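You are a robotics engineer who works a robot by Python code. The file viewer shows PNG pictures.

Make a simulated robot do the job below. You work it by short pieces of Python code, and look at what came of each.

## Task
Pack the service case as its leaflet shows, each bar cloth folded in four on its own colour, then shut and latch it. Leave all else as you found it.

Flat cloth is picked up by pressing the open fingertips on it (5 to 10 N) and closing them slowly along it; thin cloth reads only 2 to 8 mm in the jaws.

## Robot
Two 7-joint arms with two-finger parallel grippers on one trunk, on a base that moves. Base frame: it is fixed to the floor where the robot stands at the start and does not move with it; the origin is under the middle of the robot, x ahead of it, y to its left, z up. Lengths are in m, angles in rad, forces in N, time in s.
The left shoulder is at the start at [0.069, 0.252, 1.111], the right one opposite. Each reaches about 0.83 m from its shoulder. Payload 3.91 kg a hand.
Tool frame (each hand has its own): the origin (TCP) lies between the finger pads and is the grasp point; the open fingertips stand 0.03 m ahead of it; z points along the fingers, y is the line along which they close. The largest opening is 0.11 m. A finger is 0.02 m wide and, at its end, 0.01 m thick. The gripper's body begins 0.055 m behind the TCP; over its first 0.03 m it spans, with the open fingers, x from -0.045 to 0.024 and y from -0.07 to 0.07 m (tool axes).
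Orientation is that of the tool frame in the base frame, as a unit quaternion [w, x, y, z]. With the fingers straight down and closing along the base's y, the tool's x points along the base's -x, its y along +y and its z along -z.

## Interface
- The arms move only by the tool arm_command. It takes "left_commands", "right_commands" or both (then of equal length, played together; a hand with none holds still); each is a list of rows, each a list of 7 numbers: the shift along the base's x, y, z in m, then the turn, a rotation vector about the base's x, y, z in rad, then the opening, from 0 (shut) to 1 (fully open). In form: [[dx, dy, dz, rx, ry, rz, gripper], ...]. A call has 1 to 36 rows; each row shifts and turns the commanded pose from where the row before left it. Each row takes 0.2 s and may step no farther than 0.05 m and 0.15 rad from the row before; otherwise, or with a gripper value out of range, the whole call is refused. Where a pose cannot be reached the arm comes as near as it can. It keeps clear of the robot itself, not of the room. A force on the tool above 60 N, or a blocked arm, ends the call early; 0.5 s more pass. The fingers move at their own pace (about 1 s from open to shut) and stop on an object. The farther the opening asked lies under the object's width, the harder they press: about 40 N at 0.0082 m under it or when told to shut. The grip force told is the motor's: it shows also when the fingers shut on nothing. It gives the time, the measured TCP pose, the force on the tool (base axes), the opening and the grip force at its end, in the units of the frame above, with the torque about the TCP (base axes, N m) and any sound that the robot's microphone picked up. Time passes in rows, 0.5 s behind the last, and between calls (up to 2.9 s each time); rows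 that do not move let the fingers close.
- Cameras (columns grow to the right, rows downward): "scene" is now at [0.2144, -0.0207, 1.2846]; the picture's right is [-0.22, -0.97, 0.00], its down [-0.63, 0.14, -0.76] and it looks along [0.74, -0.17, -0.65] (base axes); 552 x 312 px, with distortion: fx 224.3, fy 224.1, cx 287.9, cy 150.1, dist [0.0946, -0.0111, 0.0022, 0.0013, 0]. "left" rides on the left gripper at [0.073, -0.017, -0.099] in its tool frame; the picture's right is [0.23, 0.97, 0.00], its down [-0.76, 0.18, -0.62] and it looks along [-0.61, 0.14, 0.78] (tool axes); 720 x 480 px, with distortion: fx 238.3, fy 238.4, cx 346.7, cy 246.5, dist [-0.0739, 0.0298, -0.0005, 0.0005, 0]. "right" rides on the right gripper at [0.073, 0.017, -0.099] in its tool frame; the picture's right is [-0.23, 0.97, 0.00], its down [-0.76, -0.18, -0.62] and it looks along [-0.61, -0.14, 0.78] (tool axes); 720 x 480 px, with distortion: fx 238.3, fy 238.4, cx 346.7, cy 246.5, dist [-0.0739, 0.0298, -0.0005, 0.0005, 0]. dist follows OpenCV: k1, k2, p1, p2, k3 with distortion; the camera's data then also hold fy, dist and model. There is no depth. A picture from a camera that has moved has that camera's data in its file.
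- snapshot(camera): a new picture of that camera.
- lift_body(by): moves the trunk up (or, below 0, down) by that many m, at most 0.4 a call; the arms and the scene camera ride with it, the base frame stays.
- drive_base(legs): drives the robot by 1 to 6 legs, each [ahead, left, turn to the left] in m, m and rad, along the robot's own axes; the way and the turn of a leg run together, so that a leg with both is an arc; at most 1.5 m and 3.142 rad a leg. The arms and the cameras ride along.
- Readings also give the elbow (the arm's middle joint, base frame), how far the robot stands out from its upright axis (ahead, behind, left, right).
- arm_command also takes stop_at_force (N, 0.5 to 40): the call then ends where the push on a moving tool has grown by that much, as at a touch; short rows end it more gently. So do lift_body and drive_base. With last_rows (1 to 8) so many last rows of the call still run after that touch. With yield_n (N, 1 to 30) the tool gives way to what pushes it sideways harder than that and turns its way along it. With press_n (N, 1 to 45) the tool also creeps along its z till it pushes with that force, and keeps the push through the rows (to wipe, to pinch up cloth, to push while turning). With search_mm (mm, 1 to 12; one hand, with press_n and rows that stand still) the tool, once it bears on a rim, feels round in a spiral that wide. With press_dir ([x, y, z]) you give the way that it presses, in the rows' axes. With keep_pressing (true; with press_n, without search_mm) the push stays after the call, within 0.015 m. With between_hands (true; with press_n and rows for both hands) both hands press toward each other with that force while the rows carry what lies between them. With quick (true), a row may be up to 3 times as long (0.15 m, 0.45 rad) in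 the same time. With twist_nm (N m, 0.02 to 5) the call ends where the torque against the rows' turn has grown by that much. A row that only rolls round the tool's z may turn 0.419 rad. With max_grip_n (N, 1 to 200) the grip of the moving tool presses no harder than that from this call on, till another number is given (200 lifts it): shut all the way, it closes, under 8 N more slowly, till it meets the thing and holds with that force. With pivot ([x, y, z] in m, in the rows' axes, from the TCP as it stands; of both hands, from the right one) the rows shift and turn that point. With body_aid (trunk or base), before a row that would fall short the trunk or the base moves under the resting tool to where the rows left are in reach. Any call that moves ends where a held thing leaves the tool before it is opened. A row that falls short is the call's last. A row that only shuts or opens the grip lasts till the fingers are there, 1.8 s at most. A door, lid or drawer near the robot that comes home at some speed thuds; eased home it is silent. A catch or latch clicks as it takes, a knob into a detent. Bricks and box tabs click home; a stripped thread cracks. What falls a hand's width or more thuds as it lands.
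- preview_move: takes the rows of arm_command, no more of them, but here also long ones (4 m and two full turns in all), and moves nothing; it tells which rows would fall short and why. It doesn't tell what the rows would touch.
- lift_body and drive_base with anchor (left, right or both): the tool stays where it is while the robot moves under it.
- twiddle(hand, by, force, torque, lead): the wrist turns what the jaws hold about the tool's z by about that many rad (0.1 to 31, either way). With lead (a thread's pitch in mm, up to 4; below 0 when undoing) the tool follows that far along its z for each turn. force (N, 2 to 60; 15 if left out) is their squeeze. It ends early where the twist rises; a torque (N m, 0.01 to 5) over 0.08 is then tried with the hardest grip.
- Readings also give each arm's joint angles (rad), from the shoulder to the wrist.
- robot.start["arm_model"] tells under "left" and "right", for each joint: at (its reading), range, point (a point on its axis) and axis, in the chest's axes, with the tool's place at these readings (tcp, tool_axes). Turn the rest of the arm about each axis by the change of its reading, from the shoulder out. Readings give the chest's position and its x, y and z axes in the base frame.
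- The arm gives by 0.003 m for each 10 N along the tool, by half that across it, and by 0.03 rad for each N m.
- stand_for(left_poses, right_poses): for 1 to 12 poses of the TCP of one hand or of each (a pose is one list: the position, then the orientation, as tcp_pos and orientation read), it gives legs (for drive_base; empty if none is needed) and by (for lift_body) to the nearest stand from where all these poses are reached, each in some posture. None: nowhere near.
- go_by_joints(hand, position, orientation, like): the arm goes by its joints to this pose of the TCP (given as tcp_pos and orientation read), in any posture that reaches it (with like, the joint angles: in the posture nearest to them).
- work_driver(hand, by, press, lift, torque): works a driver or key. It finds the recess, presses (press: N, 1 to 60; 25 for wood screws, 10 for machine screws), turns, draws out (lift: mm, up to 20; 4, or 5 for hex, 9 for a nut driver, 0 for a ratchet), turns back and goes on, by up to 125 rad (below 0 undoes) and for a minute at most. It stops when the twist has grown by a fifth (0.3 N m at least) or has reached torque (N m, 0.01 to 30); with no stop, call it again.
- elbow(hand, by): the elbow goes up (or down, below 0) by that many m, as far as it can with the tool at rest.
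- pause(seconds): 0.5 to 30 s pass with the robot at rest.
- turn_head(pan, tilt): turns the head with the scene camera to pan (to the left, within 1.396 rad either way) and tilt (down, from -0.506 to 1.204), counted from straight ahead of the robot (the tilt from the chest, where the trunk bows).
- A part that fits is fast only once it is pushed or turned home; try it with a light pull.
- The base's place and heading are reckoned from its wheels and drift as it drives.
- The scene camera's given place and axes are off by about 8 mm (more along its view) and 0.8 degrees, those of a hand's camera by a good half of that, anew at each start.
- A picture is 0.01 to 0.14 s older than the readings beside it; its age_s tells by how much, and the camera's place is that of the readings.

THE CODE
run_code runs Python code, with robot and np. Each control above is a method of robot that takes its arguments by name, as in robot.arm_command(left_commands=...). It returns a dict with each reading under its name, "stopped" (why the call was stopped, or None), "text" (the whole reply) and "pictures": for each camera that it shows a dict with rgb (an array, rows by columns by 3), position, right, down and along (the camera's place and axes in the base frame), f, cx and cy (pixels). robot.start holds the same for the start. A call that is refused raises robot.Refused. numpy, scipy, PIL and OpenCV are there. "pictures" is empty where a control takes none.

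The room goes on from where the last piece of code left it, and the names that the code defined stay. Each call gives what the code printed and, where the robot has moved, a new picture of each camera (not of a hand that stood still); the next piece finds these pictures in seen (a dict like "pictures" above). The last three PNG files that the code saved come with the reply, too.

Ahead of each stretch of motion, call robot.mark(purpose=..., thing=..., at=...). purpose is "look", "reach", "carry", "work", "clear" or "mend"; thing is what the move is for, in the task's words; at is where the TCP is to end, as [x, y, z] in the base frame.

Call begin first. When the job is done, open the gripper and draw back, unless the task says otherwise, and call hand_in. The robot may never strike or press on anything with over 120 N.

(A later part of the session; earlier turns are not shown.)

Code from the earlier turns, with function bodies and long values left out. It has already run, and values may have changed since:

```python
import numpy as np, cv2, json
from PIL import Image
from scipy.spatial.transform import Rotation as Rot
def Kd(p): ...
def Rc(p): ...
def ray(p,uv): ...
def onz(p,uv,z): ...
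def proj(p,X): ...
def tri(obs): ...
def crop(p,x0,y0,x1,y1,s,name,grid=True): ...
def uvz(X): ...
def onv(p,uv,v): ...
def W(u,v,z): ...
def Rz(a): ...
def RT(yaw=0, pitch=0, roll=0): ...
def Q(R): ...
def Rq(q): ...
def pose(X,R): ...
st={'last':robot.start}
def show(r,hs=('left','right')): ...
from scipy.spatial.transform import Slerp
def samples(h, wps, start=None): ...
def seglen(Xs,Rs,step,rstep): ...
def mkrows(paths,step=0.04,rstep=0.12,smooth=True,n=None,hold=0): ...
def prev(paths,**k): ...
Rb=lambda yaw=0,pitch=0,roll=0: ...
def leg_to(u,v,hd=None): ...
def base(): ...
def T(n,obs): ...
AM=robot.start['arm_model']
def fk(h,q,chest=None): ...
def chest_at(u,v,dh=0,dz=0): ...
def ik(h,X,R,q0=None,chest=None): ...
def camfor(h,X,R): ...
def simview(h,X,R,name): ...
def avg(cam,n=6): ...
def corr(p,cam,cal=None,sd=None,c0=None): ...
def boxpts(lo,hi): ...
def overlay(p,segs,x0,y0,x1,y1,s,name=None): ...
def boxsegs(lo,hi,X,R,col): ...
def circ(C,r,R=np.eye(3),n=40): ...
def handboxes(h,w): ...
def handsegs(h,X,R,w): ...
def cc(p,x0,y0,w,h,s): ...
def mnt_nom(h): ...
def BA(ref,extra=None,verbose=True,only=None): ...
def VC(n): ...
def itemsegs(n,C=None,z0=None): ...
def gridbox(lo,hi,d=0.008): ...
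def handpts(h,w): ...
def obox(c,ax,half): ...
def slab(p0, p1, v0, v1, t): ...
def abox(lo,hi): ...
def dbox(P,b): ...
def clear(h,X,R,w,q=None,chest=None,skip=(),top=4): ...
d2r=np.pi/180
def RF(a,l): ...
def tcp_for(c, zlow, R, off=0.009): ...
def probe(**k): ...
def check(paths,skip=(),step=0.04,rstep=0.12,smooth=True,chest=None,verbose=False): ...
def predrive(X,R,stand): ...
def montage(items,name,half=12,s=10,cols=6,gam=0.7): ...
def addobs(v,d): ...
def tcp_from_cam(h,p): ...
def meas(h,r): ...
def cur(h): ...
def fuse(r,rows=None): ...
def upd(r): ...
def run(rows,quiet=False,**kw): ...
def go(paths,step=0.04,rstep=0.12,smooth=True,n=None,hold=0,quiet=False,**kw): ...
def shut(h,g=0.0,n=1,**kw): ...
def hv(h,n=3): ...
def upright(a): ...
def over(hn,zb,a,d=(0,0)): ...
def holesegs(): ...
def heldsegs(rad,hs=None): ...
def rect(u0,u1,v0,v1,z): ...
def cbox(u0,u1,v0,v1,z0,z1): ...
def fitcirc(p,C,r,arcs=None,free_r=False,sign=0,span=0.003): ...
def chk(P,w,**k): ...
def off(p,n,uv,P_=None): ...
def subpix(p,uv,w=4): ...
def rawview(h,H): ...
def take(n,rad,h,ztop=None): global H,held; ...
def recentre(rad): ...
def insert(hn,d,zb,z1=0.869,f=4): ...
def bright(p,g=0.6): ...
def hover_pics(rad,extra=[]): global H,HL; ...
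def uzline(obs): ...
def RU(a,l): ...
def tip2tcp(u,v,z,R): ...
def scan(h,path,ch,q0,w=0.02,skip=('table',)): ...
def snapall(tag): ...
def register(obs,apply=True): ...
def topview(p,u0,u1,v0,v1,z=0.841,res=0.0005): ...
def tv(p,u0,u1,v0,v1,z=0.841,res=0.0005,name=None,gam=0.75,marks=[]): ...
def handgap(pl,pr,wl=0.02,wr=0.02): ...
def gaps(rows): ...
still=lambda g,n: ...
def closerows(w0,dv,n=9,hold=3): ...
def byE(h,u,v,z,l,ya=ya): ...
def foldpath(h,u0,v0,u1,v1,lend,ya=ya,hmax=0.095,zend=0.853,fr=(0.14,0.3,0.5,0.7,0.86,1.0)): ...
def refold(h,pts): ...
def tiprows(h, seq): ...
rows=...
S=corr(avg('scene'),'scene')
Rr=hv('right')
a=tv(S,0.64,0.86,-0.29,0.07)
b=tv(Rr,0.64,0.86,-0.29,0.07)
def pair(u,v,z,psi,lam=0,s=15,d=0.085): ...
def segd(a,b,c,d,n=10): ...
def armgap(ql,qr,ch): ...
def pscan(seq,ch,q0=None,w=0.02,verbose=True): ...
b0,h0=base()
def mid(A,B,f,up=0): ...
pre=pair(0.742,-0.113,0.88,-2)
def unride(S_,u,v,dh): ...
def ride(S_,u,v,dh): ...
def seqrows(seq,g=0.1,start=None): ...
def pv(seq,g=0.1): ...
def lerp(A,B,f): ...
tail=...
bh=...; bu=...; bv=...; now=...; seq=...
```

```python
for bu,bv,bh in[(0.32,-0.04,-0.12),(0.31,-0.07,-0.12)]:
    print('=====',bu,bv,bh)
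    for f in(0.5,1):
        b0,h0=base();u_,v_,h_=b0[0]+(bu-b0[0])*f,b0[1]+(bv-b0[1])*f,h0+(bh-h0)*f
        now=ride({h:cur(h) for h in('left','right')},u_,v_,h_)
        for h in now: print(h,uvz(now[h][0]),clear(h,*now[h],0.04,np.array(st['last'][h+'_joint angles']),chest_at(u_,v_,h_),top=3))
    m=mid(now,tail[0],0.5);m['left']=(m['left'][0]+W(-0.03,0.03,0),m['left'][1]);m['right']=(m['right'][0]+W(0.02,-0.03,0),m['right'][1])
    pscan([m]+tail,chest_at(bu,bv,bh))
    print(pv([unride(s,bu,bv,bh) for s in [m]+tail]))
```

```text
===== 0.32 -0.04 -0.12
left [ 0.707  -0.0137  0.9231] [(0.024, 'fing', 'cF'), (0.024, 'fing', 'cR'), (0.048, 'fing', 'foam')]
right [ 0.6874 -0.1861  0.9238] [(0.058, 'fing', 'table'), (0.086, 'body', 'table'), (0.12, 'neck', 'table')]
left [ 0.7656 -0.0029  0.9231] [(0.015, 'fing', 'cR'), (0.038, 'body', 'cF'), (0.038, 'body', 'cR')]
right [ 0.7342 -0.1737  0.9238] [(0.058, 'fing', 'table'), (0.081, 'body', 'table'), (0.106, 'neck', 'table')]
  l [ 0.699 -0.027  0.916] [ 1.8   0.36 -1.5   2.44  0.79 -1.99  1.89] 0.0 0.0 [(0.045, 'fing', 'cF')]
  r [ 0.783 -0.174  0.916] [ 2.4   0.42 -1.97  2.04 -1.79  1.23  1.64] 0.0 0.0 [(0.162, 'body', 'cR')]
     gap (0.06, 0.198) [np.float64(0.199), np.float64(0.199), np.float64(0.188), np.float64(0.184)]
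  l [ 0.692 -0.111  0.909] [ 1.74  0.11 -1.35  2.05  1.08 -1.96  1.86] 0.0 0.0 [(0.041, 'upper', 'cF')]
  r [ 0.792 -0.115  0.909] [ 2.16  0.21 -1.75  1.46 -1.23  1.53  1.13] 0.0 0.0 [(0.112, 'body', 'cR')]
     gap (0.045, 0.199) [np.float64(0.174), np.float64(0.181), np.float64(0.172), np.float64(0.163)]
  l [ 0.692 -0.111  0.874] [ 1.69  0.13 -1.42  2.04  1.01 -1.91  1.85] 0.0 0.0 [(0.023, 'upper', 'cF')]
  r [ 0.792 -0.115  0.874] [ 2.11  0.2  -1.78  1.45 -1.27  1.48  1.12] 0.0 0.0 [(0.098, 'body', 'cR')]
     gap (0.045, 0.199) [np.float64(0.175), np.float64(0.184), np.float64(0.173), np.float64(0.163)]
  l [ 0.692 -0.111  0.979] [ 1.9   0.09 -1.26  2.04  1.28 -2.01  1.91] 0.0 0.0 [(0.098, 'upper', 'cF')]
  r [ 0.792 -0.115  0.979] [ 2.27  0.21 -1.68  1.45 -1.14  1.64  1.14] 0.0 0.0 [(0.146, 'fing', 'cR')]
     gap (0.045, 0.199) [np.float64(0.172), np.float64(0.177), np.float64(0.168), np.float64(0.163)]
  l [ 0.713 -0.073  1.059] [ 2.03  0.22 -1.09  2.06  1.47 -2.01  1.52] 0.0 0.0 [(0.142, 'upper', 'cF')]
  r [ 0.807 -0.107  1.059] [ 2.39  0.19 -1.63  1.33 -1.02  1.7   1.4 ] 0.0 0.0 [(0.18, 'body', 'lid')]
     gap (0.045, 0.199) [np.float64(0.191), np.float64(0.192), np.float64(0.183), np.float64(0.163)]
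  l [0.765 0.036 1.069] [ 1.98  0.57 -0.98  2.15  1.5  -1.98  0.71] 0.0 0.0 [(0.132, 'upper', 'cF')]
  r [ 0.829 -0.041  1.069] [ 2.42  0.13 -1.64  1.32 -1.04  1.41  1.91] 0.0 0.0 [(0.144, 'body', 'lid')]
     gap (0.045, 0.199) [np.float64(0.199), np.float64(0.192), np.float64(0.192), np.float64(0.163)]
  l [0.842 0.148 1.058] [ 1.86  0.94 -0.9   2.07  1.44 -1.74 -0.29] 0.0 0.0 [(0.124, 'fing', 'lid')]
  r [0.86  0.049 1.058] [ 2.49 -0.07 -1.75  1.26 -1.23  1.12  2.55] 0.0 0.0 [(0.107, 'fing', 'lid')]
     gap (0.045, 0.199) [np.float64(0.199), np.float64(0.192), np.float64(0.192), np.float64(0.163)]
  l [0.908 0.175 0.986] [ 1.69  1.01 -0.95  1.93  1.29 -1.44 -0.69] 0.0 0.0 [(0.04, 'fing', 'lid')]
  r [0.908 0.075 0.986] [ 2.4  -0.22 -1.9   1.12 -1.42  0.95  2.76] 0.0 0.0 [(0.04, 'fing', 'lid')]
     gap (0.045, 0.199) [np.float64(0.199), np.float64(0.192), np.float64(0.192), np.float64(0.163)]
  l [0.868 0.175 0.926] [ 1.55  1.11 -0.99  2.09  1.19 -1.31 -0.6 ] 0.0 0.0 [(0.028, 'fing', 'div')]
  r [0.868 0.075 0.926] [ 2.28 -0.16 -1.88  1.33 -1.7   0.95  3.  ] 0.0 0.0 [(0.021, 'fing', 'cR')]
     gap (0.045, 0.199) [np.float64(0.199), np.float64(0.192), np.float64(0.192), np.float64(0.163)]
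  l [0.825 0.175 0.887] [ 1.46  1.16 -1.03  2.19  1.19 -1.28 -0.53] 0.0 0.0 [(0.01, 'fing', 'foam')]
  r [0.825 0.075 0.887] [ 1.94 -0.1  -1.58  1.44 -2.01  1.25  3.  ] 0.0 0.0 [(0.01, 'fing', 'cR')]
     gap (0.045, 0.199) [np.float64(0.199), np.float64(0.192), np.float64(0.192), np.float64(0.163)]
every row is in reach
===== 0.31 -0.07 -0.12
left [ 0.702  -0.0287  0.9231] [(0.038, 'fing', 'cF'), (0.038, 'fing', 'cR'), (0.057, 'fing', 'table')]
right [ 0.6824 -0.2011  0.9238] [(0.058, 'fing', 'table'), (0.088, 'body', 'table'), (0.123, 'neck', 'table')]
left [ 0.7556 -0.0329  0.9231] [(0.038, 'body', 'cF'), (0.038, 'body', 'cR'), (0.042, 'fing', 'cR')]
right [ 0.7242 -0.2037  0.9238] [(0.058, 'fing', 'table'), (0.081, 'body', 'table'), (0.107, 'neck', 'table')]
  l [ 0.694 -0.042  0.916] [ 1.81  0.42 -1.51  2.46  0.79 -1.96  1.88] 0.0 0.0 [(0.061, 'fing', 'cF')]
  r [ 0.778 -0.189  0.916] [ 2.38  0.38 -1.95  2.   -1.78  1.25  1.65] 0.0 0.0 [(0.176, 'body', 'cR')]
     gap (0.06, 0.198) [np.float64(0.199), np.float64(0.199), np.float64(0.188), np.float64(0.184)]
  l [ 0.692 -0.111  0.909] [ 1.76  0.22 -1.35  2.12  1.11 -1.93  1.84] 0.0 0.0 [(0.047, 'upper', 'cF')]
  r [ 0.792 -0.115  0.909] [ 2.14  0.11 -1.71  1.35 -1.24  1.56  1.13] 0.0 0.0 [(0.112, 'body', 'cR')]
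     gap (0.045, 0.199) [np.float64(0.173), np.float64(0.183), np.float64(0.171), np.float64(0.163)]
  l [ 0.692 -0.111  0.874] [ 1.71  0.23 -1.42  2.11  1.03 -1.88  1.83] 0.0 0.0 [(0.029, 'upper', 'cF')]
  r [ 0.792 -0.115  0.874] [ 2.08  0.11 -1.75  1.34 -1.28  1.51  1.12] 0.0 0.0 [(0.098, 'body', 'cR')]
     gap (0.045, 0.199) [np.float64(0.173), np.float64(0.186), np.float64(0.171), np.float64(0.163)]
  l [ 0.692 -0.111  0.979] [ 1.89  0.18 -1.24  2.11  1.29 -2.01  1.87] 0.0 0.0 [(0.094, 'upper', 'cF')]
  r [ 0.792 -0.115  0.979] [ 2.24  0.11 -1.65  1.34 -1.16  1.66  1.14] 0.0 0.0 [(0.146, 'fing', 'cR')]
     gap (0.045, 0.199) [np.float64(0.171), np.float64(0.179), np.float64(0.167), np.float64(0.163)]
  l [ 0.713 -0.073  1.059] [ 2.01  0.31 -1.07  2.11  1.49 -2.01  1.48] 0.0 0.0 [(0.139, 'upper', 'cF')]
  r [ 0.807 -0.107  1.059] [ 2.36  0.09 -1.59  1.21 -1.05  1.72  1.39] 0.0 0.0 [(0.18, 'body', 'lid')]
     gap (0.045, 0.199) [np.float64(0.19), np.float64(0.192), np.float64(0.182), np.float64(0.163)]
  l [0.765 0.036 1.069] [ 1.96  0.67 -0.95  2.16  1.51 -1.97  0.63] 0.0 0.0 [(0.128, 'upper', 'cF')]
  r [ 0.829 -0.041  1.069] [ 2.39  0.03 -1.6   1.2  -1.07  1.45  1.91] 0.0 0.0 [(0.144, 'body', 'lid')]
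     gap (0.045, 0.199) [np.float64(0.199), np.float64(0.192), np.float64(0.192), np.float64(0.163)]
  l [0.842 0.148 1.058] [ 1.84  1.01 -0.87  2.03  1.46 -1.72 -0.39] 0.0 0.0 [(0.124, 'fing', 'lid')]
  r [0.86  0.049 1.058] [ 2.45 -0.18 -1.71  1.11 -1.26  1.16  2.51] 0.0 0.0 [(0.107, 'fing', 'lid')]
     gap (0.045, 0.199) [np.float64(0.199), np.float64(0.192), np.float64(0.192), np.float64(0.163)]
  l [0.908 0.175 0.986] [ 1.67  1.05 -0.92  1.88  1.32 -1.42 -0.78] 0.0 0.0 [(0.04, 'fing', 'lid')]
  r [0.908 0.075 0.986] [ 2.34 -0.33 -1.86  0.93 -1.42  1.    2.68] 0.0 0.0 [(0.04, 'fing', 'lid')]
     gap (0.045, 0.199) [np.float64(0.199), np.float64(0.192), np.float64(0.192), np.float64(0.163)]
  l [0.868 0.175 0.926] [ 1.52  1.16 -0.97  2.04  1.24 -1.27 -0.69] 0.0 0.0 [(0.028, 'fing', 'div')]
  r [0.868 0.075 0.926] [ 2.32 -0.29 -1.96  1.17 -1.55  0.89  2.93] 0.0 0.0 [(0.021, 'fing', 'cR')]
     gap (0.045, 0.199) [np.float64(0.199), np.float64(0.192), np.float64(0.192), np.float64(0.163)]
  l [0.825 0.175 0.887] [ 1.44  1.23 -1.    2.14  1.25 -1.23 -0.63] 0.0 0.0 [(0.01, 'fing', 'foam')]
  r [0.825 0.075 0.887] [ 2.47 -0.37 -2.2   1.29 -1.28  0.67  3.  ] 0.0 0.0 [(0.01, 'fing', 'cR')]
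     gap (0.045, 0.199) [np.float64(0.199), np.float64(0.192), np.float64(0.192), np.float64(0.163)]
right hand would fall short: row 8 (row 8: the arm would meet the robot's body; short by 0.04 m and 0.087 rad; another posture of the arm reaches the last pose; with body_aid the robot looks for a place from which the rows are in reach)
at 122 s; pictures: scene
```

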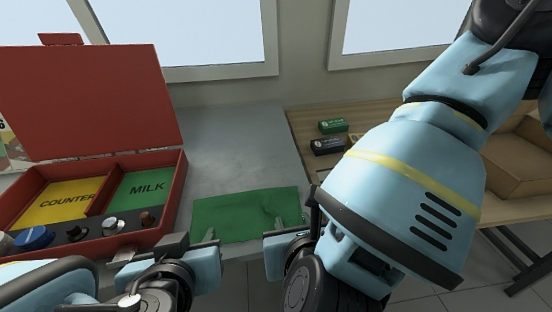

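```python
now={h:cur(h) for h in('left','right')}
m=mid(now,tail[0],0.5);m['left']=(m['left'][0]+W(-0.01,0.02,0),m['left'][1]);m['right']=(m['right'][0]+W(0.03,-0.03,0),m['right'][1])
seq=[m]+tail[:3]+[pair(0.73,-0.113,1.03,-15),pair(0.70,-0.13,1.04,-50,8),pair(0.70,-0.15,1.04,-80,15)]
q,_=pscan(seq,None);print(pv(seq))
for bu,bv,bh in[(0.32,0.12,-0.2),(0.32,0.2,-0.3),(0.32,0.12,0),(0.32,0.25,-0.2)]:
    print('=====',bu,bv,bh)
    pscan(tail[-4:],chest_at(bu,bv,bh),q0=q)
    print(pv(seq+[unride(s,bu,bv,bh) for s in tail[-4:]]))
```

```text
l [ 0.659 -0.048  0.916] [ 1.86  0.48 -1.51  2.25  0.79 -1.72  1.64] 0.0 0.0 [(0.074, 'fing', 'cF')]
  r [ 0.745 -0.186  0.916] [ 2.32  0.39 -1.93  1.82 -1.77  1.23  1.53] 0.0 0.0 [(0.178, 'body', 'cF')]
     gap (0.054, 0.192) [np.float64(0.193), np.float64(0.193), np.float64(0.184), np.float64(0.179)]
  l [ 0.692 -0.111  0.909] [ 1.85  0.26 -1.39  1.82  1.12 -1.71  1.44] 0.0 0.0 [(0.115, 'body', 'cF')]
  r [ 0.792 -0.115  0.909] [ 2.07 -0.04 -1.66  0.77 -1.3   1.67  0.87] 0.0 0.0 [(0.112, 'body', 'cR')]
     gap (0.045, 0.199) [np.float64(0.139), np.float64(0.192), np.float64(0.138), np.float64(0.163)]
  l [ 0.692 -0.111  0.874] [ 1.8   0.26 -1.44  1.81  1.06 -1.66  1.43] 0.0 0.0 [(0.099, 'body', 'cF')]
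  r [ 0.792 -0.115  0.874] [ 2.02 -0.05 -1.69  0.75 -1.33  1.63  0.85] 0.0 0.0 [(0.098, 'body', 'cR')]
     gap (0.045, 0.199) [np.float64(0.138), np.float64(0.192), np.float64(0.138), np.float64(0.163)]
  l [ 0.692 -0.111  0.979] [ 1.96  0.24 -1.3   1.81  1.25 -1.81  1.43] 0.0 0.0 [(0.144, 'upper', 'cF')]
  r [ 0.792 -0.115  0.979] [ 2.18 -0.05 -1.62  0.76 -1.26  1.78  0.88] 0.0 0.0 [(0.146, 'fing', 'cR')]
     gap (0.045, 0.199) [np.float64(0.138), np.float64(0.192), np.float64(0.134), np.float64(0.163)]
  l [ 0.681 -0.1    1.059] [ 2.07  0.26 -1.17  1.82  1.41 -1.87  1.21] 0.0 0.0 [(0.181, 'fing', 'cF')]
  r [ 0.779 -0.126  1.059] [ 2.3   0.04 -1.56  0.87 -1.16  1.84  1.18] 0.0 0.0 [(0.199, 'fing', 'cR')]
     gap (0.045, 0.199) [np.float64(0.171), np.float64(0.192), np.float64(0.162), np.float64(0.163)]
  l [ 0.665 -0.094  1.069] [ 2.09  0.31 -1.16  1.91  1.44 -1.84  0.63] 0.0 0.0 [(0.188, 'upper', 'cF')]
  r [ 0.729 -0.171  1.069] [ 2.33  0.45 -1.53  1.54 -1.16  1.49  1.99] 0.0 0.0 [(0.238, 'fing', 'cR')]
     gap (0.045, 0.199) [np.float64(0.199), np.float64(0.192), np.float64(0.192), np.float64(0.163)]
  l [ 0.684 -0.102  1.068] [ 2.07  0.34 -1.16  1.89  1.41 -1.72  0.05] 0.0 0.0 [(0.185, 'upper', 'cF')]
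  r [ 0.701 -0.201  1.068] [ 2.4   0.64 -1.56  1.91 -1.38  1.32  2.67] 0.0 0.0 [(0.269, 'fing', 'cF')]
     gap (0.045, 0.199) [np.float64(0.199), np.float64(0.192), np.float64(0.192), np.float64(0.163)]
every row is in reach
===== 0.32 0.12 -0.2
  l [0.842 0.148 1.058] [ 2.03  0.64 -1.13  2.    1.36 -1.74  0.04] 0.0 0.0 [(0.124, 'fing', 'lid')]
  r [0.86  0.049 1.058] [ 2.33  0.27 -1.55  1.51 -1.4   1.27  2.42] 0.0 0.0 [(0.107, 'fing', 'lid')]
     gap (0.045, 0.199) [np.float64(0.199), np.float64(0.192), np.float64(0.192), np.float64(0.163)]
  l [0.908 0.175 0.986] [ 1.89  0.76 -1.21  1.93  1.18 -1.46 -0.32] 0.0 0.0 [(0.04, 'fing', 'lid')]
  r [0.908 0.075 0.986] [ 2.24  0.16 -1.67  1.44 -1.66  1.09  2.65] 0.0 0.0 [(0.04, 'fing', 'lid')]
     gap (0.045, 0.199) [np.float64(0.199), np.float64(0.192), np.float64(0.192), np.float64(0.163)]
  l [0.868 0.175 0.926] [ 1.78  0.81 -1.27  2.08  1.05 -1.41 -0.2 ] 0.0 0.0 [(0.028, 'fing', 'div')]
  r [0.868 0.075 0.926] [ 2.17  0.21 -1.74  1.63 -1.83  1.03  2.84] 0.0 0.0 [(0.021, 'fing', 'cR')]
     gap (0.045, 0.199) [np.float64(0.199), np.float64(0.192), np.float64(0.192), np.float64(0.163)]
  l [0.825 0.175 0.887] [ 1.7   0.82 -1.3   2.17  1.03 -1.41 -0.11] 0.0 0.0 [(0.01, 'fing', 'foam')]
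  r [0.825 0.075 0.887] [ 2.12  0.24 -1.78  1.74 -1.85  1.03  2.93] 0.0 0.0 [(0.01, 'fing', 'cR')]
     gap (0.045, 0.199) [np.float64(0.199), np.float64(0.192), np.float64(0.192), np.float64(0.163)]
every row is in reach
===== 0.32 0.2 -0.3
  l [0.842 0.148 1.058] [ 2.06  0.54 -1.17  1.94  1.32 -1.76  0.17] 0.0 0.0 [(0.124, 'fing', 'lid')]
  r [0.86  0.049 1.058] [ 2.31  0.3  -1.53  1.45 -1.36  1.3   2.22] 0.0 0.0 [(0.107, 'fing', 'lid')]
     gap (0.045, 0.199) [np.float64(0.199), np.float64(0.192), np.float64(0.192), np.float64(0.163)]
  l [0.908 0.175 0.986] [ 1.93  0.69 -1.26  1.9   1.13 -1.5  -0.17] 0.0 0.0 [(0.04, 'fing', 'lid')]
  r [0.908 0.075 0.986] [ 2.21  0.21 -1.63  1.4  -1.61  1.08  2.45] 0.0 0.0 [(0.04, 'fing', 'lid')]
     gap (0.045, 0.199) [np.float64(0.199), np.float64(0.192), np.float64(0.192), np.float64(0.163)]
  l [0.868 0.175 0.926] [ 1.82  0.71 -1.32  2.05  1.   -1.47 -0.04] 0.0 0.0 [(0.028, 'fing', 'div')]
  r [0.868 0.075 0.926] [ 2.14  0.28 -1.7   1.61 -1.77  1.01  2.62] 0.0 0.0 [(0.021, 'fing', 'cR')]
     gap (0.045, 0.199) [np.float64(0.199), np.float64(0.192), np.float64(0.192), np.float64(0.163)]
  l [0.825 0.175 0.887] [ 1.74  0.71 -1.35  2.13  0.99 -1.46  0.05] 0.0 0.0 [(0.01, 'fing', 'foam')]
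  r [0.825 0.075 0.887] [ 2.1   0.32 -1.74  1.73 -1.79  1.02  2.7 ] 0.0 0.0 [(0.01, 'fing', 'cR')]
     gap (0.045, 0.199) [np.float64(0.199), np.float64(0.192), np.float64(0.192), np.float64(0.163)]
every row is in reach
===== 0.32 0.12 0
  l [0.842 0.148 1.058] [ 2.07  0.37 -1.19  1.79  1.33 -1.67 -0.08] 0.0 0.0 [(0.124, 'fing', 'lid')]
  r [0.86  0.049 1.058] [ 2.36  0.56 -1.58  1.75 -1.43  1.28  2.57] 0.0 0.0 [(0.107, 'fing', 'lid')]
     gap (0.045, 0.199) [np.float64(0.199), np.float64(0.192), np.float64(0.192), np.float64(0.163)]
  l [0.908 0.175 0.986] [ 1.94  0.46 -1.27  1.7   1.18 -1.42 -0.43] 0.0 0.0 [(0.04, 'fing', 'lid')]
  r [0.908 0.075 0.986] [ 2.26  0.46 -1.68  1.69 -1.74  1.13  2.81] 0.0 0.0 [(0.04, 'fing', 'lid')]
     gap (0.045, 0.199) [np.float64(0.199), np.float64(0.192), np.float64(0.192), np.float64(0.163)]
  l [0.868 0.175 0.926] [ 1.83  0.52 -1.33  1.87  1.06 -1.37 -0.31] 0.0 0.0 [(0.028, 'fing', 'div')]
  r [0.868 0.075 0.926] [ 2.17  0.5  -1.74  1.86 -1.92  1.09  2.99] 0.0 0.0 [(0.021, 'fing', 'cR')]
     gap (0.045, 0.199) [np.float64(0.199), np.float64(0.192), np.float64(0.192), np.float64(0.163)]
  l [0.825 0.175 0.887] [ 1.76  0.54 -1.36  1.97  1.05 -1.38 -0.23] 0.0 0.0 [(0.01, 'fing', 'foam')]
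  r [0.825 0.075 0.887] [ 1.93  0.53 -1.56  1.95 -2.02  1.25  3.  ] 0.0 0.0 [(0.01, 'fing', 'cR')]
     gap (0.045, 0.199) [np.float64(0.199), np.float64(0.192), np.float64(0.192), np.float64(0.163)]
every row is in reach
===== 0.32 0.25 -0.2
  l [0.842 0.148 1.058] [ 2.1   0.27 -1.23  1.7   1.27 -1.71  0.12] 0.0 0.0 [(0.124, 'fing', 'lid')]
  r [0.86  0.049 1.058] [ 2.31  0.56 -1.54  1.59 -1.35  1.31  2.2 ] 0.0 0.0 [(0.107, 'fing', 'lid')]
     gap (0.045, 0.199) [np.float64(0.199), np.float64(0.192), np.float64(0.192), np.float64(0.163)]
  l [0.908 0.175 0.986] [ 1.98  0.4  -1.33  1.68  1.12 -1.47 -0.19] 0.0 0.0 [(0.04, 'fing', 'lid')]
  r [0.908 0.075 0.986] [ 2.2   0.47 -1.63  1.57 -1.63  1.1   2.45] 0.0 0.0 [(0.04, 'fing', 'lid')]
     gap (0.045, 0.199) [np.float64(0.199), np.float64(0.192), np.float64(0.192), np.float64(0.163)]
  l [0.868 0.175 0.926] [ 1.88  0.42 -1.39  1.83  1.   -1.44 -0.05] 0.0 0.0 [(0.028, 'fing', 'div')]
  r [0.868 0.075 0.926] [ 2.12  0.55 -1.69  1.76 -1.79  1.02  2.6 ] 0.0 0.0 [(0.021, 'fing', 'cR')]
     gap (0.045, 0.199) [np.float64(0.199), np.float64(0.192), np.float64(0.192), np.float64(0.163)]
  l [0.825 0.175 0.887] [ 1.81  0.43 -1.42  1.91  0.99 -1.45  0.04] 0.0 0.0 [(0.01, 'fing', 'foam')]
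  r [0.825 0.075 0.887] [ 2.08  0.6  -1.73  1.87 -1.81  1.03  2.67] 0.0 0.0 [(0.01, 'fing', 'cR')]
     gap (0.045, 0.199) [np.float64(0.199), np.float64(0.192), np.float64(0.192), np.float64(0.163)]
every row is in reach
at 122 s; pictures: scene
```

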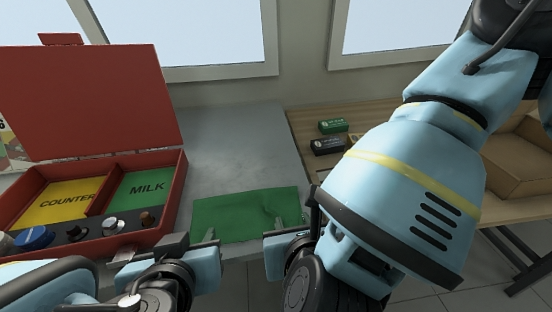

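```python
g4=0.04/0.11
A=pair(0.742,-0.115,0.872,-1.5);B=pair(0.742,-0.115,0.852,-1.5)
P={'left':[(W(0.652,-0.035,0.925),RU(-1.7,40),g4),(W(0.678,-0.085,0.918),RU(-1.7,22),g4),(*A['left'],g4),(*B['left'],g4)],
   'right':[(W(0.735,-0.19,0.93),RF(-1.7,24),g4),(W(0.788,-0.145,0.92),RF(-1.7,-8),g4),(*A['right'],g4),(*B['right'],g4)]}
rows=mkrows(P);print(gaps(rows));r=prev(P);check(P)
```

```text
[(0.046, 0.174), (0.042, 0.179), (0.042, 0.188), (0.052, 0.198), (0.065, 0.208), (0.069, 0.215), (0.07, 0.219), (0.066, 0.22), (0.058, 0.218), (0.049, 0.204), (0.045, 0.199)]
rows 11
every row is in reach
left 11 rows; ik err 0.0 q [ 1.83  0.25 -1.45  1.8   1.09 -1.65  1.46] [(0.009, 'fing', 'table', 10), (0.052, 'fing', 'cF', 0), (0.052, 'fing', 'cR', 0), (0.087, 'body', 'table', 10)]
right 11 rows; ik err 0.0 q [ 2.11 -0.06 -1.88  0.76 -1.12  1.56  0.82] [(0.009, 'fing', 'table', 10), (0.087, 'body', 'table', 10)]
at 122 s; pictures: scene
```

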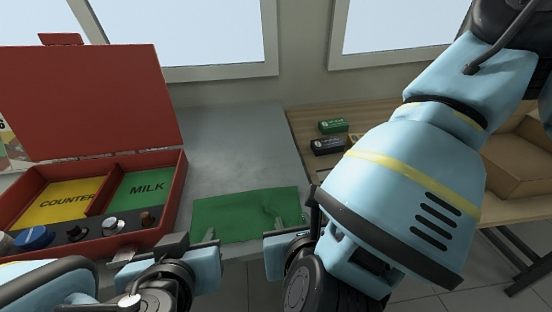

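```python
robot.mark(purpose='reach',thing='green bar cloth',at=[float(x) for x in B['right'][0]])
r=go(P)
S=corr(avg('scene'),'scene');L=hv('left');Rr=hv('right')
a=tv(L,0.64,0.86,-0.29,0.07,marks=[(0.6995,-0.114),(0.7845,-0.116)]);b=tv(Rr,0.64,0.86,-0.29,0.07,marks=[(0.6995,-0.114),(0.7845,-0.116)])
Image.fromarray(np.vstack([a,b])).save('a.png')
```

```text
t 125.4 stopped: None
left uvz [ 0.691  -0.1156  0.881 ] z-ax [ 0.2619 -0.0076 -0.9651] y-ax [ 0.0232  0.9997 -0.0016] F [-0.4 -0.3 -0.2] T [0.01 0.   0.  ] w 0.0393 gf 0.1
   q [1.831, 0.25, -1.45, 1.805, 1.089, -1.655, 1.463] elbow [0.5933 0.1927 1.0346]
right uvz [ 0.7958 -0.1196  0.8828] z-ax [-0.2544  0.0086 -0.9671] y-ax [-0.0214 -0.9998 -0.0033] F [-0.9  0.2  0.4] T [0.   0.   0.03] w 0.0396 gf 0.1
   q [2.136, -0.059, -1.946, 0.775, -1.059, 1.531, 0.801] elbow [ 0.6104 -0.3193  1.1195]
  > left joints allow a turn about the tool's z of: [4.538, -1.745]
  > right joints allow a turn about the tool's z of: [2.269, -3.84]
   est left [ 0.6916 -0.1145  0.8807] meanF 
   est right [ 0.7957 -0.12    0.8819] meanF
at 125 s; pictures: scene, right, left, a.png
```

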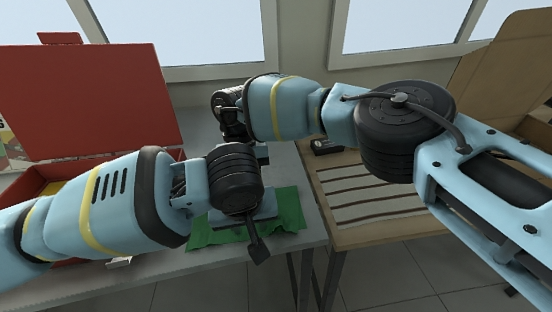

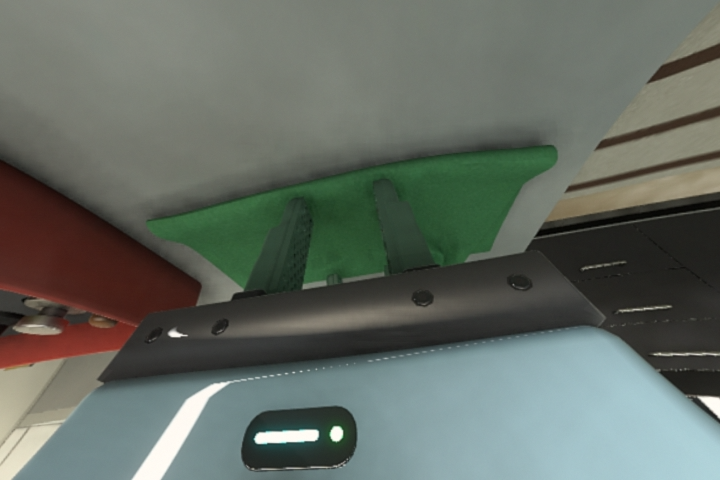

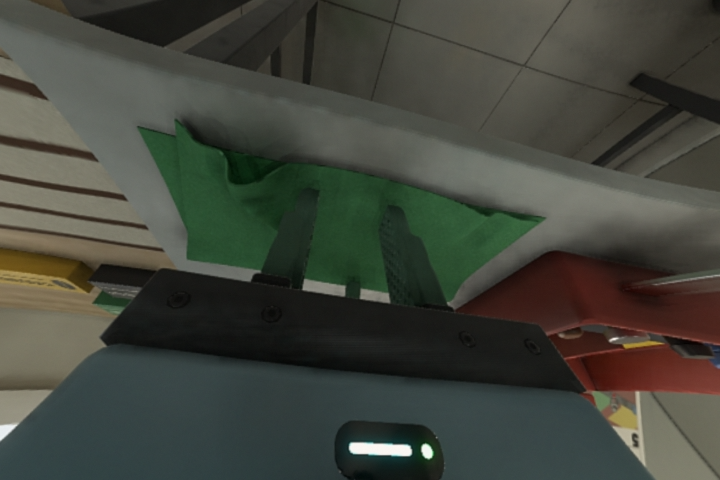

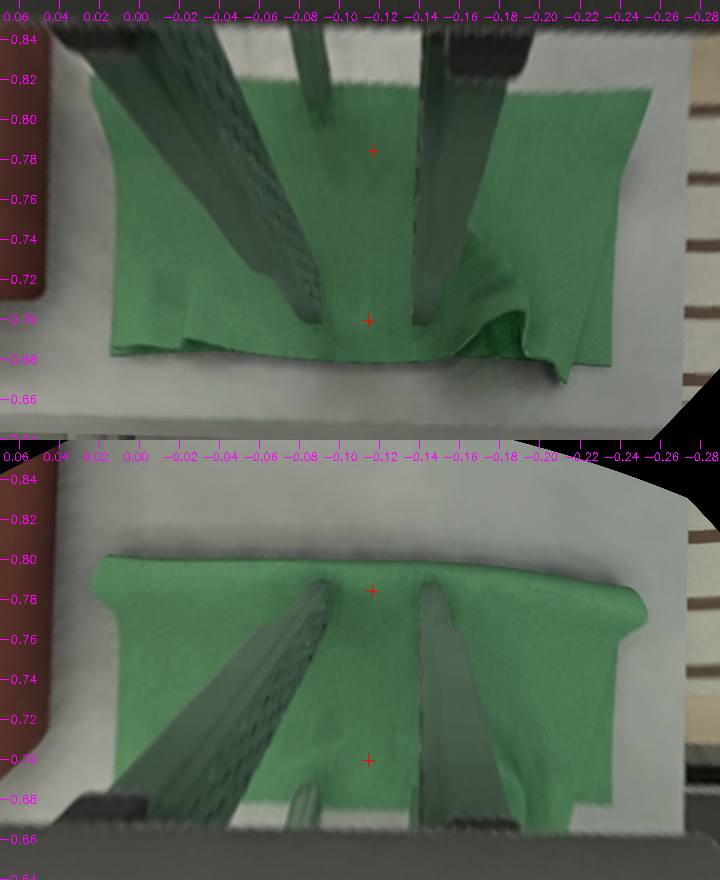

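```python
C=pair(0.741,-0.113,0.8495,-1.2,d=0.084)
P={h:[(C[h][0],cur(h)[1],g4)] for h in C}
rows=mkrows(P,n=1)
r=robot.preview_move(**{h+'_commands':v for h,v in rows.items()});print(r['text'],rows)
if 'every row' in r['text']:
    robot.mark(purpose='reach',thing='green bar cloth',at=[float(x) for x in C['right'][0]+[0,0,-0.005]])
    r=run({h:rows[h]+still(g4,5) for h in rows},press_n=7,press_dir=[0,0,-1])
```

```text
every row is in reach {'left': [[0.00045599267157292456, 0.002562691835142239, -0.0021954370278340907, 0.0, 0.0, 0.0, 0.36363636363636365]], 'right': [[-0.002791148910745833, 0.007230644203229275, -0.003382716650222717, 0.0, 0.0, 0.0, 0.36363636363636365]]}
t 126.9 stopped: None
left uvz [ 0.6905 -0.1125  0.8735] z-ax [ 0.2641 -0.0093 -0.9645] y-ax [ 0.0234  0.9997 -0.0032] F [-0.3  0.2  6.2] T [ 0.05 -0.05  0.02] w 0.0393 gf 0.0
   q [1.817, 0.257, -1.457, 1.81, 1.072, -1.646, 1.463] elbow [0.5911 0.1925 1.0298]
right uvz [ 0.7898 -0.1142  0.8734] z-ax [-0.2519  0.0071 -0.9677] y-ax [-0.0228 -0.9997 -0.0014] F [ 0.5 -0.3  7.1] T [-0.02  0.    0.03] w 0.0396 gf 0.0
   q [2.124, -0.066, -1.95, 0.787, -1.066, 1.511, 0.82] elbow [ 0.6124 -0.3142  1.1211]
  > left joints allow a turn about the tool's z of: [4.538, -1.745]
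  > right joints allow a turn about the tool's z of: [2.269, -3.84]
   est left [ 0.6908 -0.1126  0.8731] meanF [0.5 0.6 6.1]
   est right [ 0.7896 -0.1148  0.8734] meanF [-0.1 -0.4  5.3]
at 127 s; pictures: scene, right, left
```

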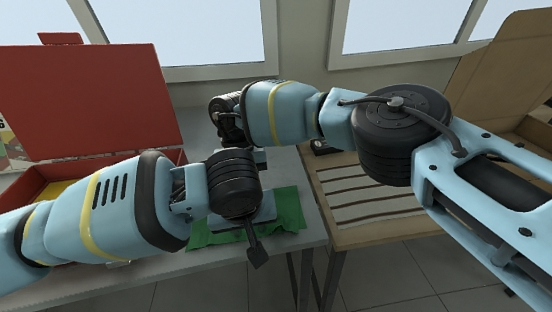

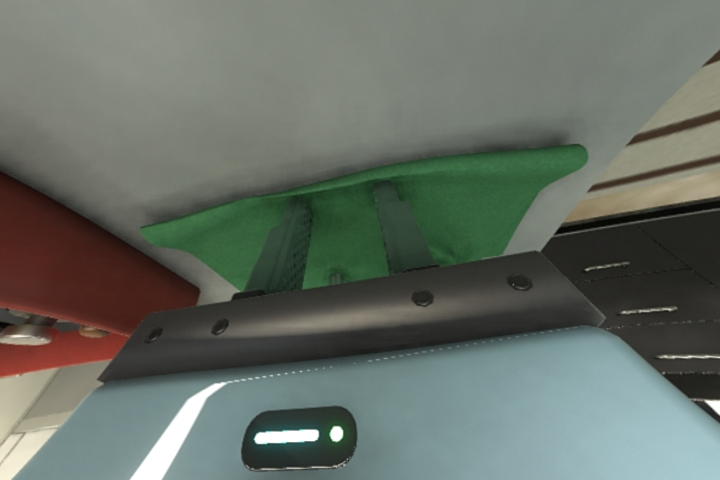

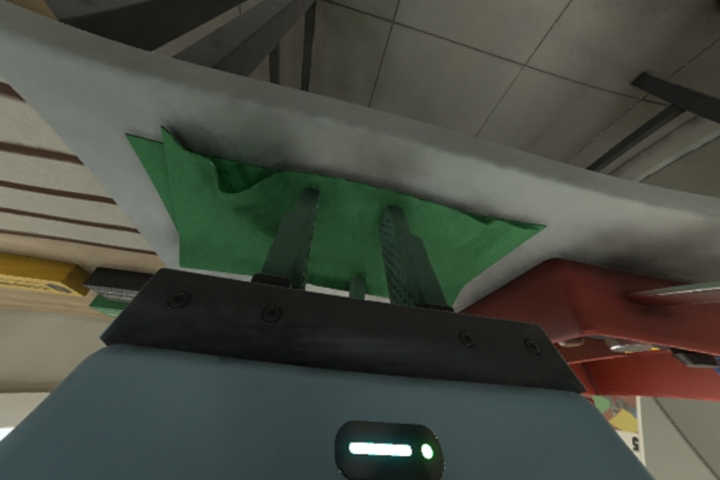

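```python
robot.mark(purpose='work',thing='green bar cloth',at=[float(x) for x in cur('right')[0]])
cr=[[0,0,0,0,0,0,g4*(1-(i+1)/9)] for i in range(9)]+still(0,3)
r=run({'left':cr,'right':cr},press_n=7,press_dir=[0,0,-1])
L=hv('left');Rr=hv('right')
crop(bright(L,0.6),110,100,570,320,2.4,'a.png');crop(bright(Rr,0.6),130,110,590,330,2.4,'b.png')
```

```text
t 136.0 stopped: None
left uvz [ 0.6906 -0.1123  0.8737] z-ax [ 0.268  -0.0081 -0.9634] y-ax [ 0.0194  0.9998 -0.003 ] F [0.4 1.3 6.5] T [ 0.03 -0.02  0.06] w 0.0032 gf 40.1
   q [1.812, 0.258, -1.452, 1.812, 1.066, -1.648, 1.463] elbow [0.5928 0.1928 1.0339]
right uvz [ 0.7893 -0.1142  0.8735] z-ax [-0.2562  0.0088 -0.9666] y-ax [-0.0253 -0.9997 -0.0024] F [-0.8 -0.5  7.6] T [-0.    0.01 -0.04] w 0.0047 gf 4.4
   q [2.122, -0.065, -1.946, 0.787, -1.066, 1.513, 0.822] elbow [ 0.6134 -0.3176  1.1142]
  > left joints allow a turn about the tool's z of: [4.538, -1.745]
  > right joints allow a turn about the tool's z of: [2.269, -3.84]
   est left [ 0.691  -0.1123  0.8733] meanF [0.8 0.6 7. ]
   est right [ 0.7892 -0.1146  0.8731] meanF [-0.7 -0.5  7. ]
at 136 s; pictures: scene, right, left, a.png, b.png
```

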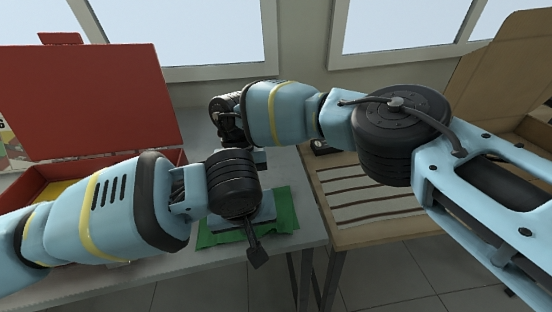

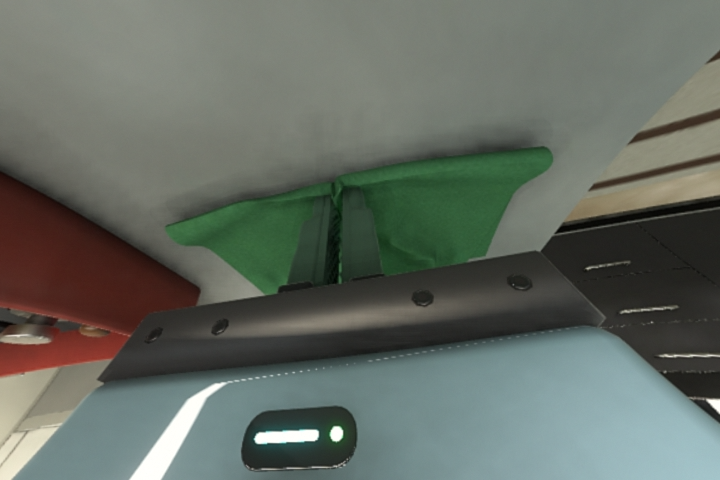

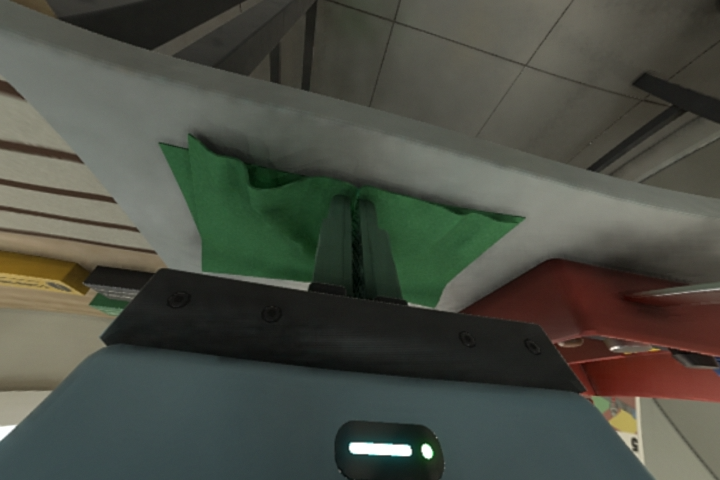

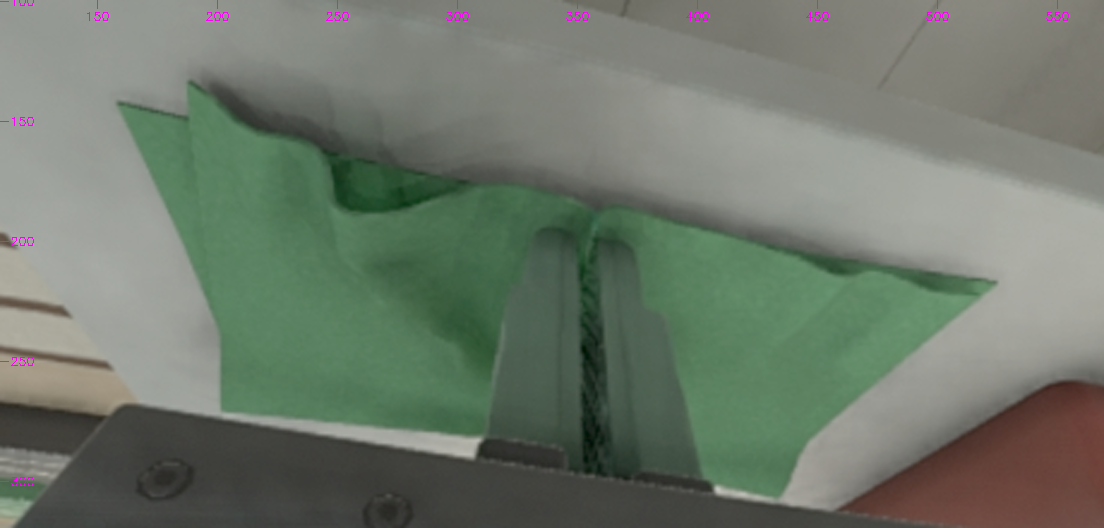

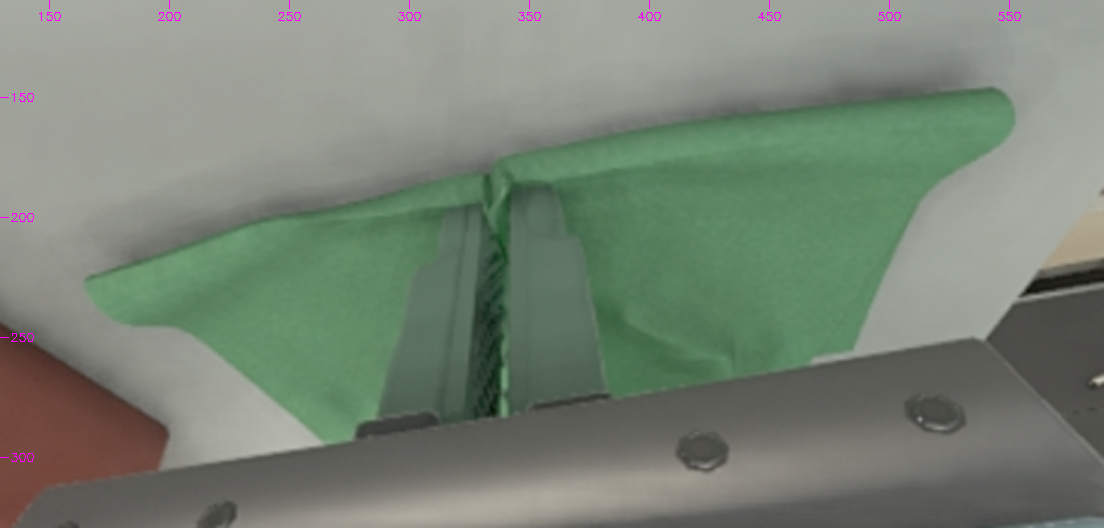

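```python
r=robot.snapshot(camera='scene');print({k:r[k] for k in r if 'grip' in k or 'grasp' in k or k=='time'})
def pairP(lst,g=0.0): return {h:[(*S_[h],g) for S_ in lst] for h in('left','right')}
dd=0.083
lst=[pair(0.7405,-0.1135,0.88,-1.2,d=dd),pair(0.7405,-0.1135,0.975,-1.2,d=dd),pair(0.735,-0.113,1.02,-12,d=dd),pair(0.715,-0.125,1.04,-48,8,d=dd),pair(0.70,-0.14,1.04,-78,15,d=dd)]
P=pairP(lst);rows=mkrows(P,step=0.025,rstep=0.11);print(gaps(rows));prev(P,step=0.025,rstep=0.11);check(P)
```

```text
{}
[(0.043, 0.197), (0.043, 0.197), (0.043, 0.197), (0.043, 0.197), (0.043, 0.197), (0.043, 0.197), (0.043, 0.197), (0.042, 0.196), (0.042, 0.196), (0.042, 0.196), (0.042, 0.197), (0.043, 0.197), (0.043, 0.197), (0.042, 0.196), (0.042, 0.196), (0.042, 0.196), (0.042, 0.196), (0.043, 0.197)]
rows 18
every row is in reach
left 15 rows; ik err 0.0 q [ 2.09  0.37 -1.17  1.91  1.42 -1.72  0.08] [(0.04, 'fing', 'table', 0), (0.118, 'body', 'cF', 0), (0.136, 'upper', 'cF', 1), (0.186, 'fing', 'cF', 6), (0.186, 'fing', 'cR', 6)]
right 15 rows; ik err 0.0 q [ 2.78  0.53 -2.04  1.88 -1.08  0.99  2.51] [(0.04, 'fing', 'table', 0), (0.113, 'body', 'cR', 0), (0.16, 'fing', 'cR', 2), (0.257, 'body', 'table', 14)]
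at 136 s; pictures: scene
```

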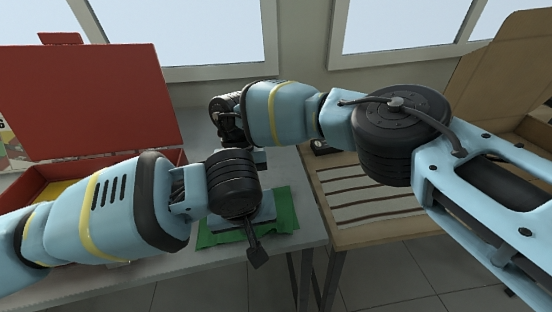

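```python
robot.mark(purpose='work',thing='green bar cloth',at=[float(x) for x in lst[1]['right'][0]])
P=pairP([pair(0.7405,-0.1135,0.98,-1.2,d=dd)])
rows=mkrows(P,step=0.02)
for h in rows: rows[h]=[[w*0.5 for w in rows[h][0][:6]]+[0]]*2+rows[h][1:]
r=run(rows)
```

```text
t 137.9 stopped: None
left uvz [ 0.6891 -0.1108  1.0043] z-ax [ 0.2608  0.0007 -0.9654] y-ax [0.0183 0.9998 0.0057] F [ 2.6  0.6 -0.1] T [ 0.04 -0.07  0.01] w 0.0032 gf 40.0
   q [2.112, 0.246, -1.389, 1.798, 1.384, -1.737, 1.478] elbow [0.6025 0.1929 1.1307]
right uvz [ 0.7896 -0.1134  1.0081] z-ax [-0.2581  0.0072 -0.9661] y-ax [-0.0151 -0.9999 -0.0034] F [-2.1 -0.6 -0.4] T [-0.04  0.05  0.01] w 0.0032 gf 39.9
   q [2.321, -0.072, -1.855, 0.749, -0.99, 1.73, 0.827] elbow [ 0.6047 -0.3164  1.1866]
  > left joints allow a turn about the tool's z of: [4.363, -1.571]
  > right joints allow a turn about the tool's z of: [2.269, -3.84]
   est left [ 0.6899 -0.1114  1.0045] meanF 
   est right [ 0.79   -0.1142  1.0084] meanF
at 138 s; pictures: scene, right, left
```

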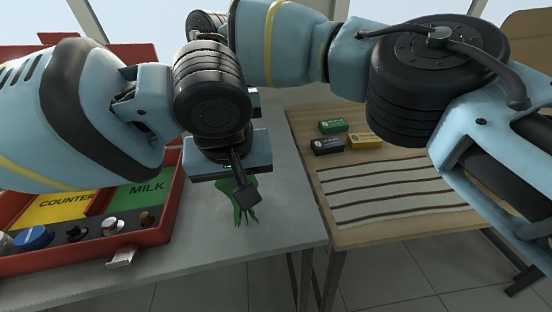

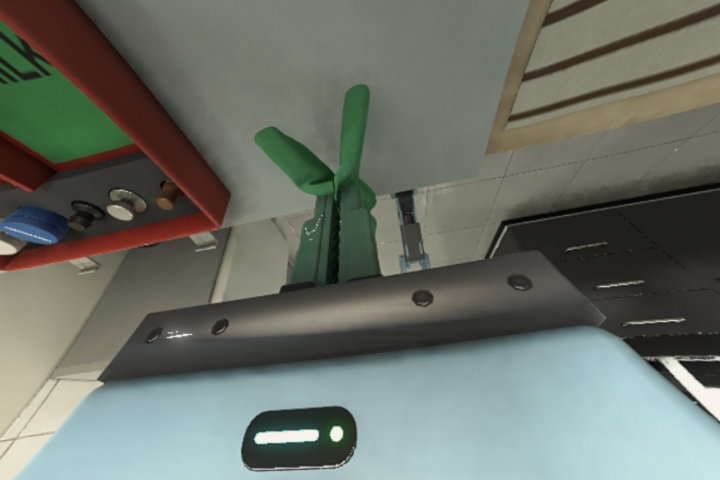

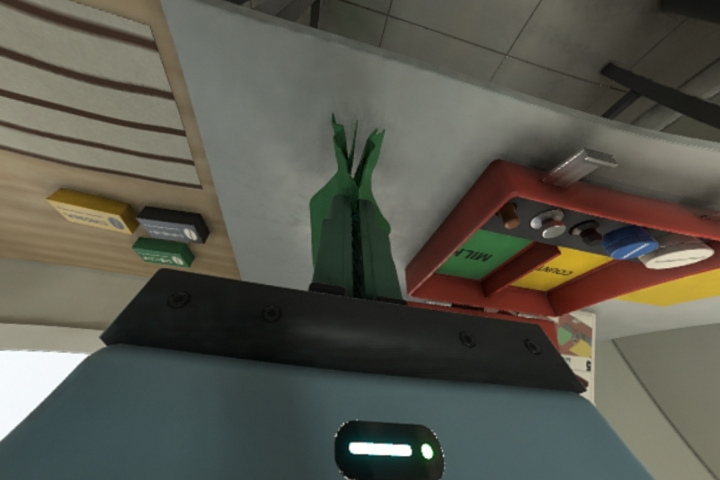

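```python
S=corr(avg('scene'),'scene');L=hv('left');Rr=hv('right')
crop(bright(L,0.6),280,100,420,300,4,'a.png');crop(bright(Rr,0.6),240,70,400,230,5,'b.png');crop(bright(S,0.6),195,160,285,240,9,'c.png')
for uv in[(262,133),(357,87)]:
    print([uvz(onz(Rr,uv,z)).round(3) for z in(0.87,0.88,0.89)])
for uv in[(333,113),(356,121),(384,129)]:
    print([uvz(onz(L,uv,z)).round(3) for z in(0.86,0.87,0.88)])
```

```text
[array([ 0.786, -0.046,  0.87 ]), array([ 0.791, -0.05 ,  0.88 ]), array([ 0.795, -0.054,  0.89 ])]
[array([ 0.801, -0.138,  0.87 ]), array([ 0.805, -0.138,  0.88 ]), array([ 0.808, -0.138,  0.89 ])]
[array([ 0.695, -0.134,  0.86 ]), array([ 0.691, -0.133,  0.87 ]), array([ 0.686, -0.133,  0.88 ])]
[array([ 0.698, -0.112,  0.86 ]), array([ 0.693, -0.113,  0.87 ]), array([ 0.689, -0.113,  0.88 ])]
[array([ 0.699, -0.085,  0.86 ]), array([ 0.695, -0.087,  0.87 ]), array([ 0.69 , -0.089,  0.88 ])]
at 140 s; pictures: a.png, b.png, c.png
```

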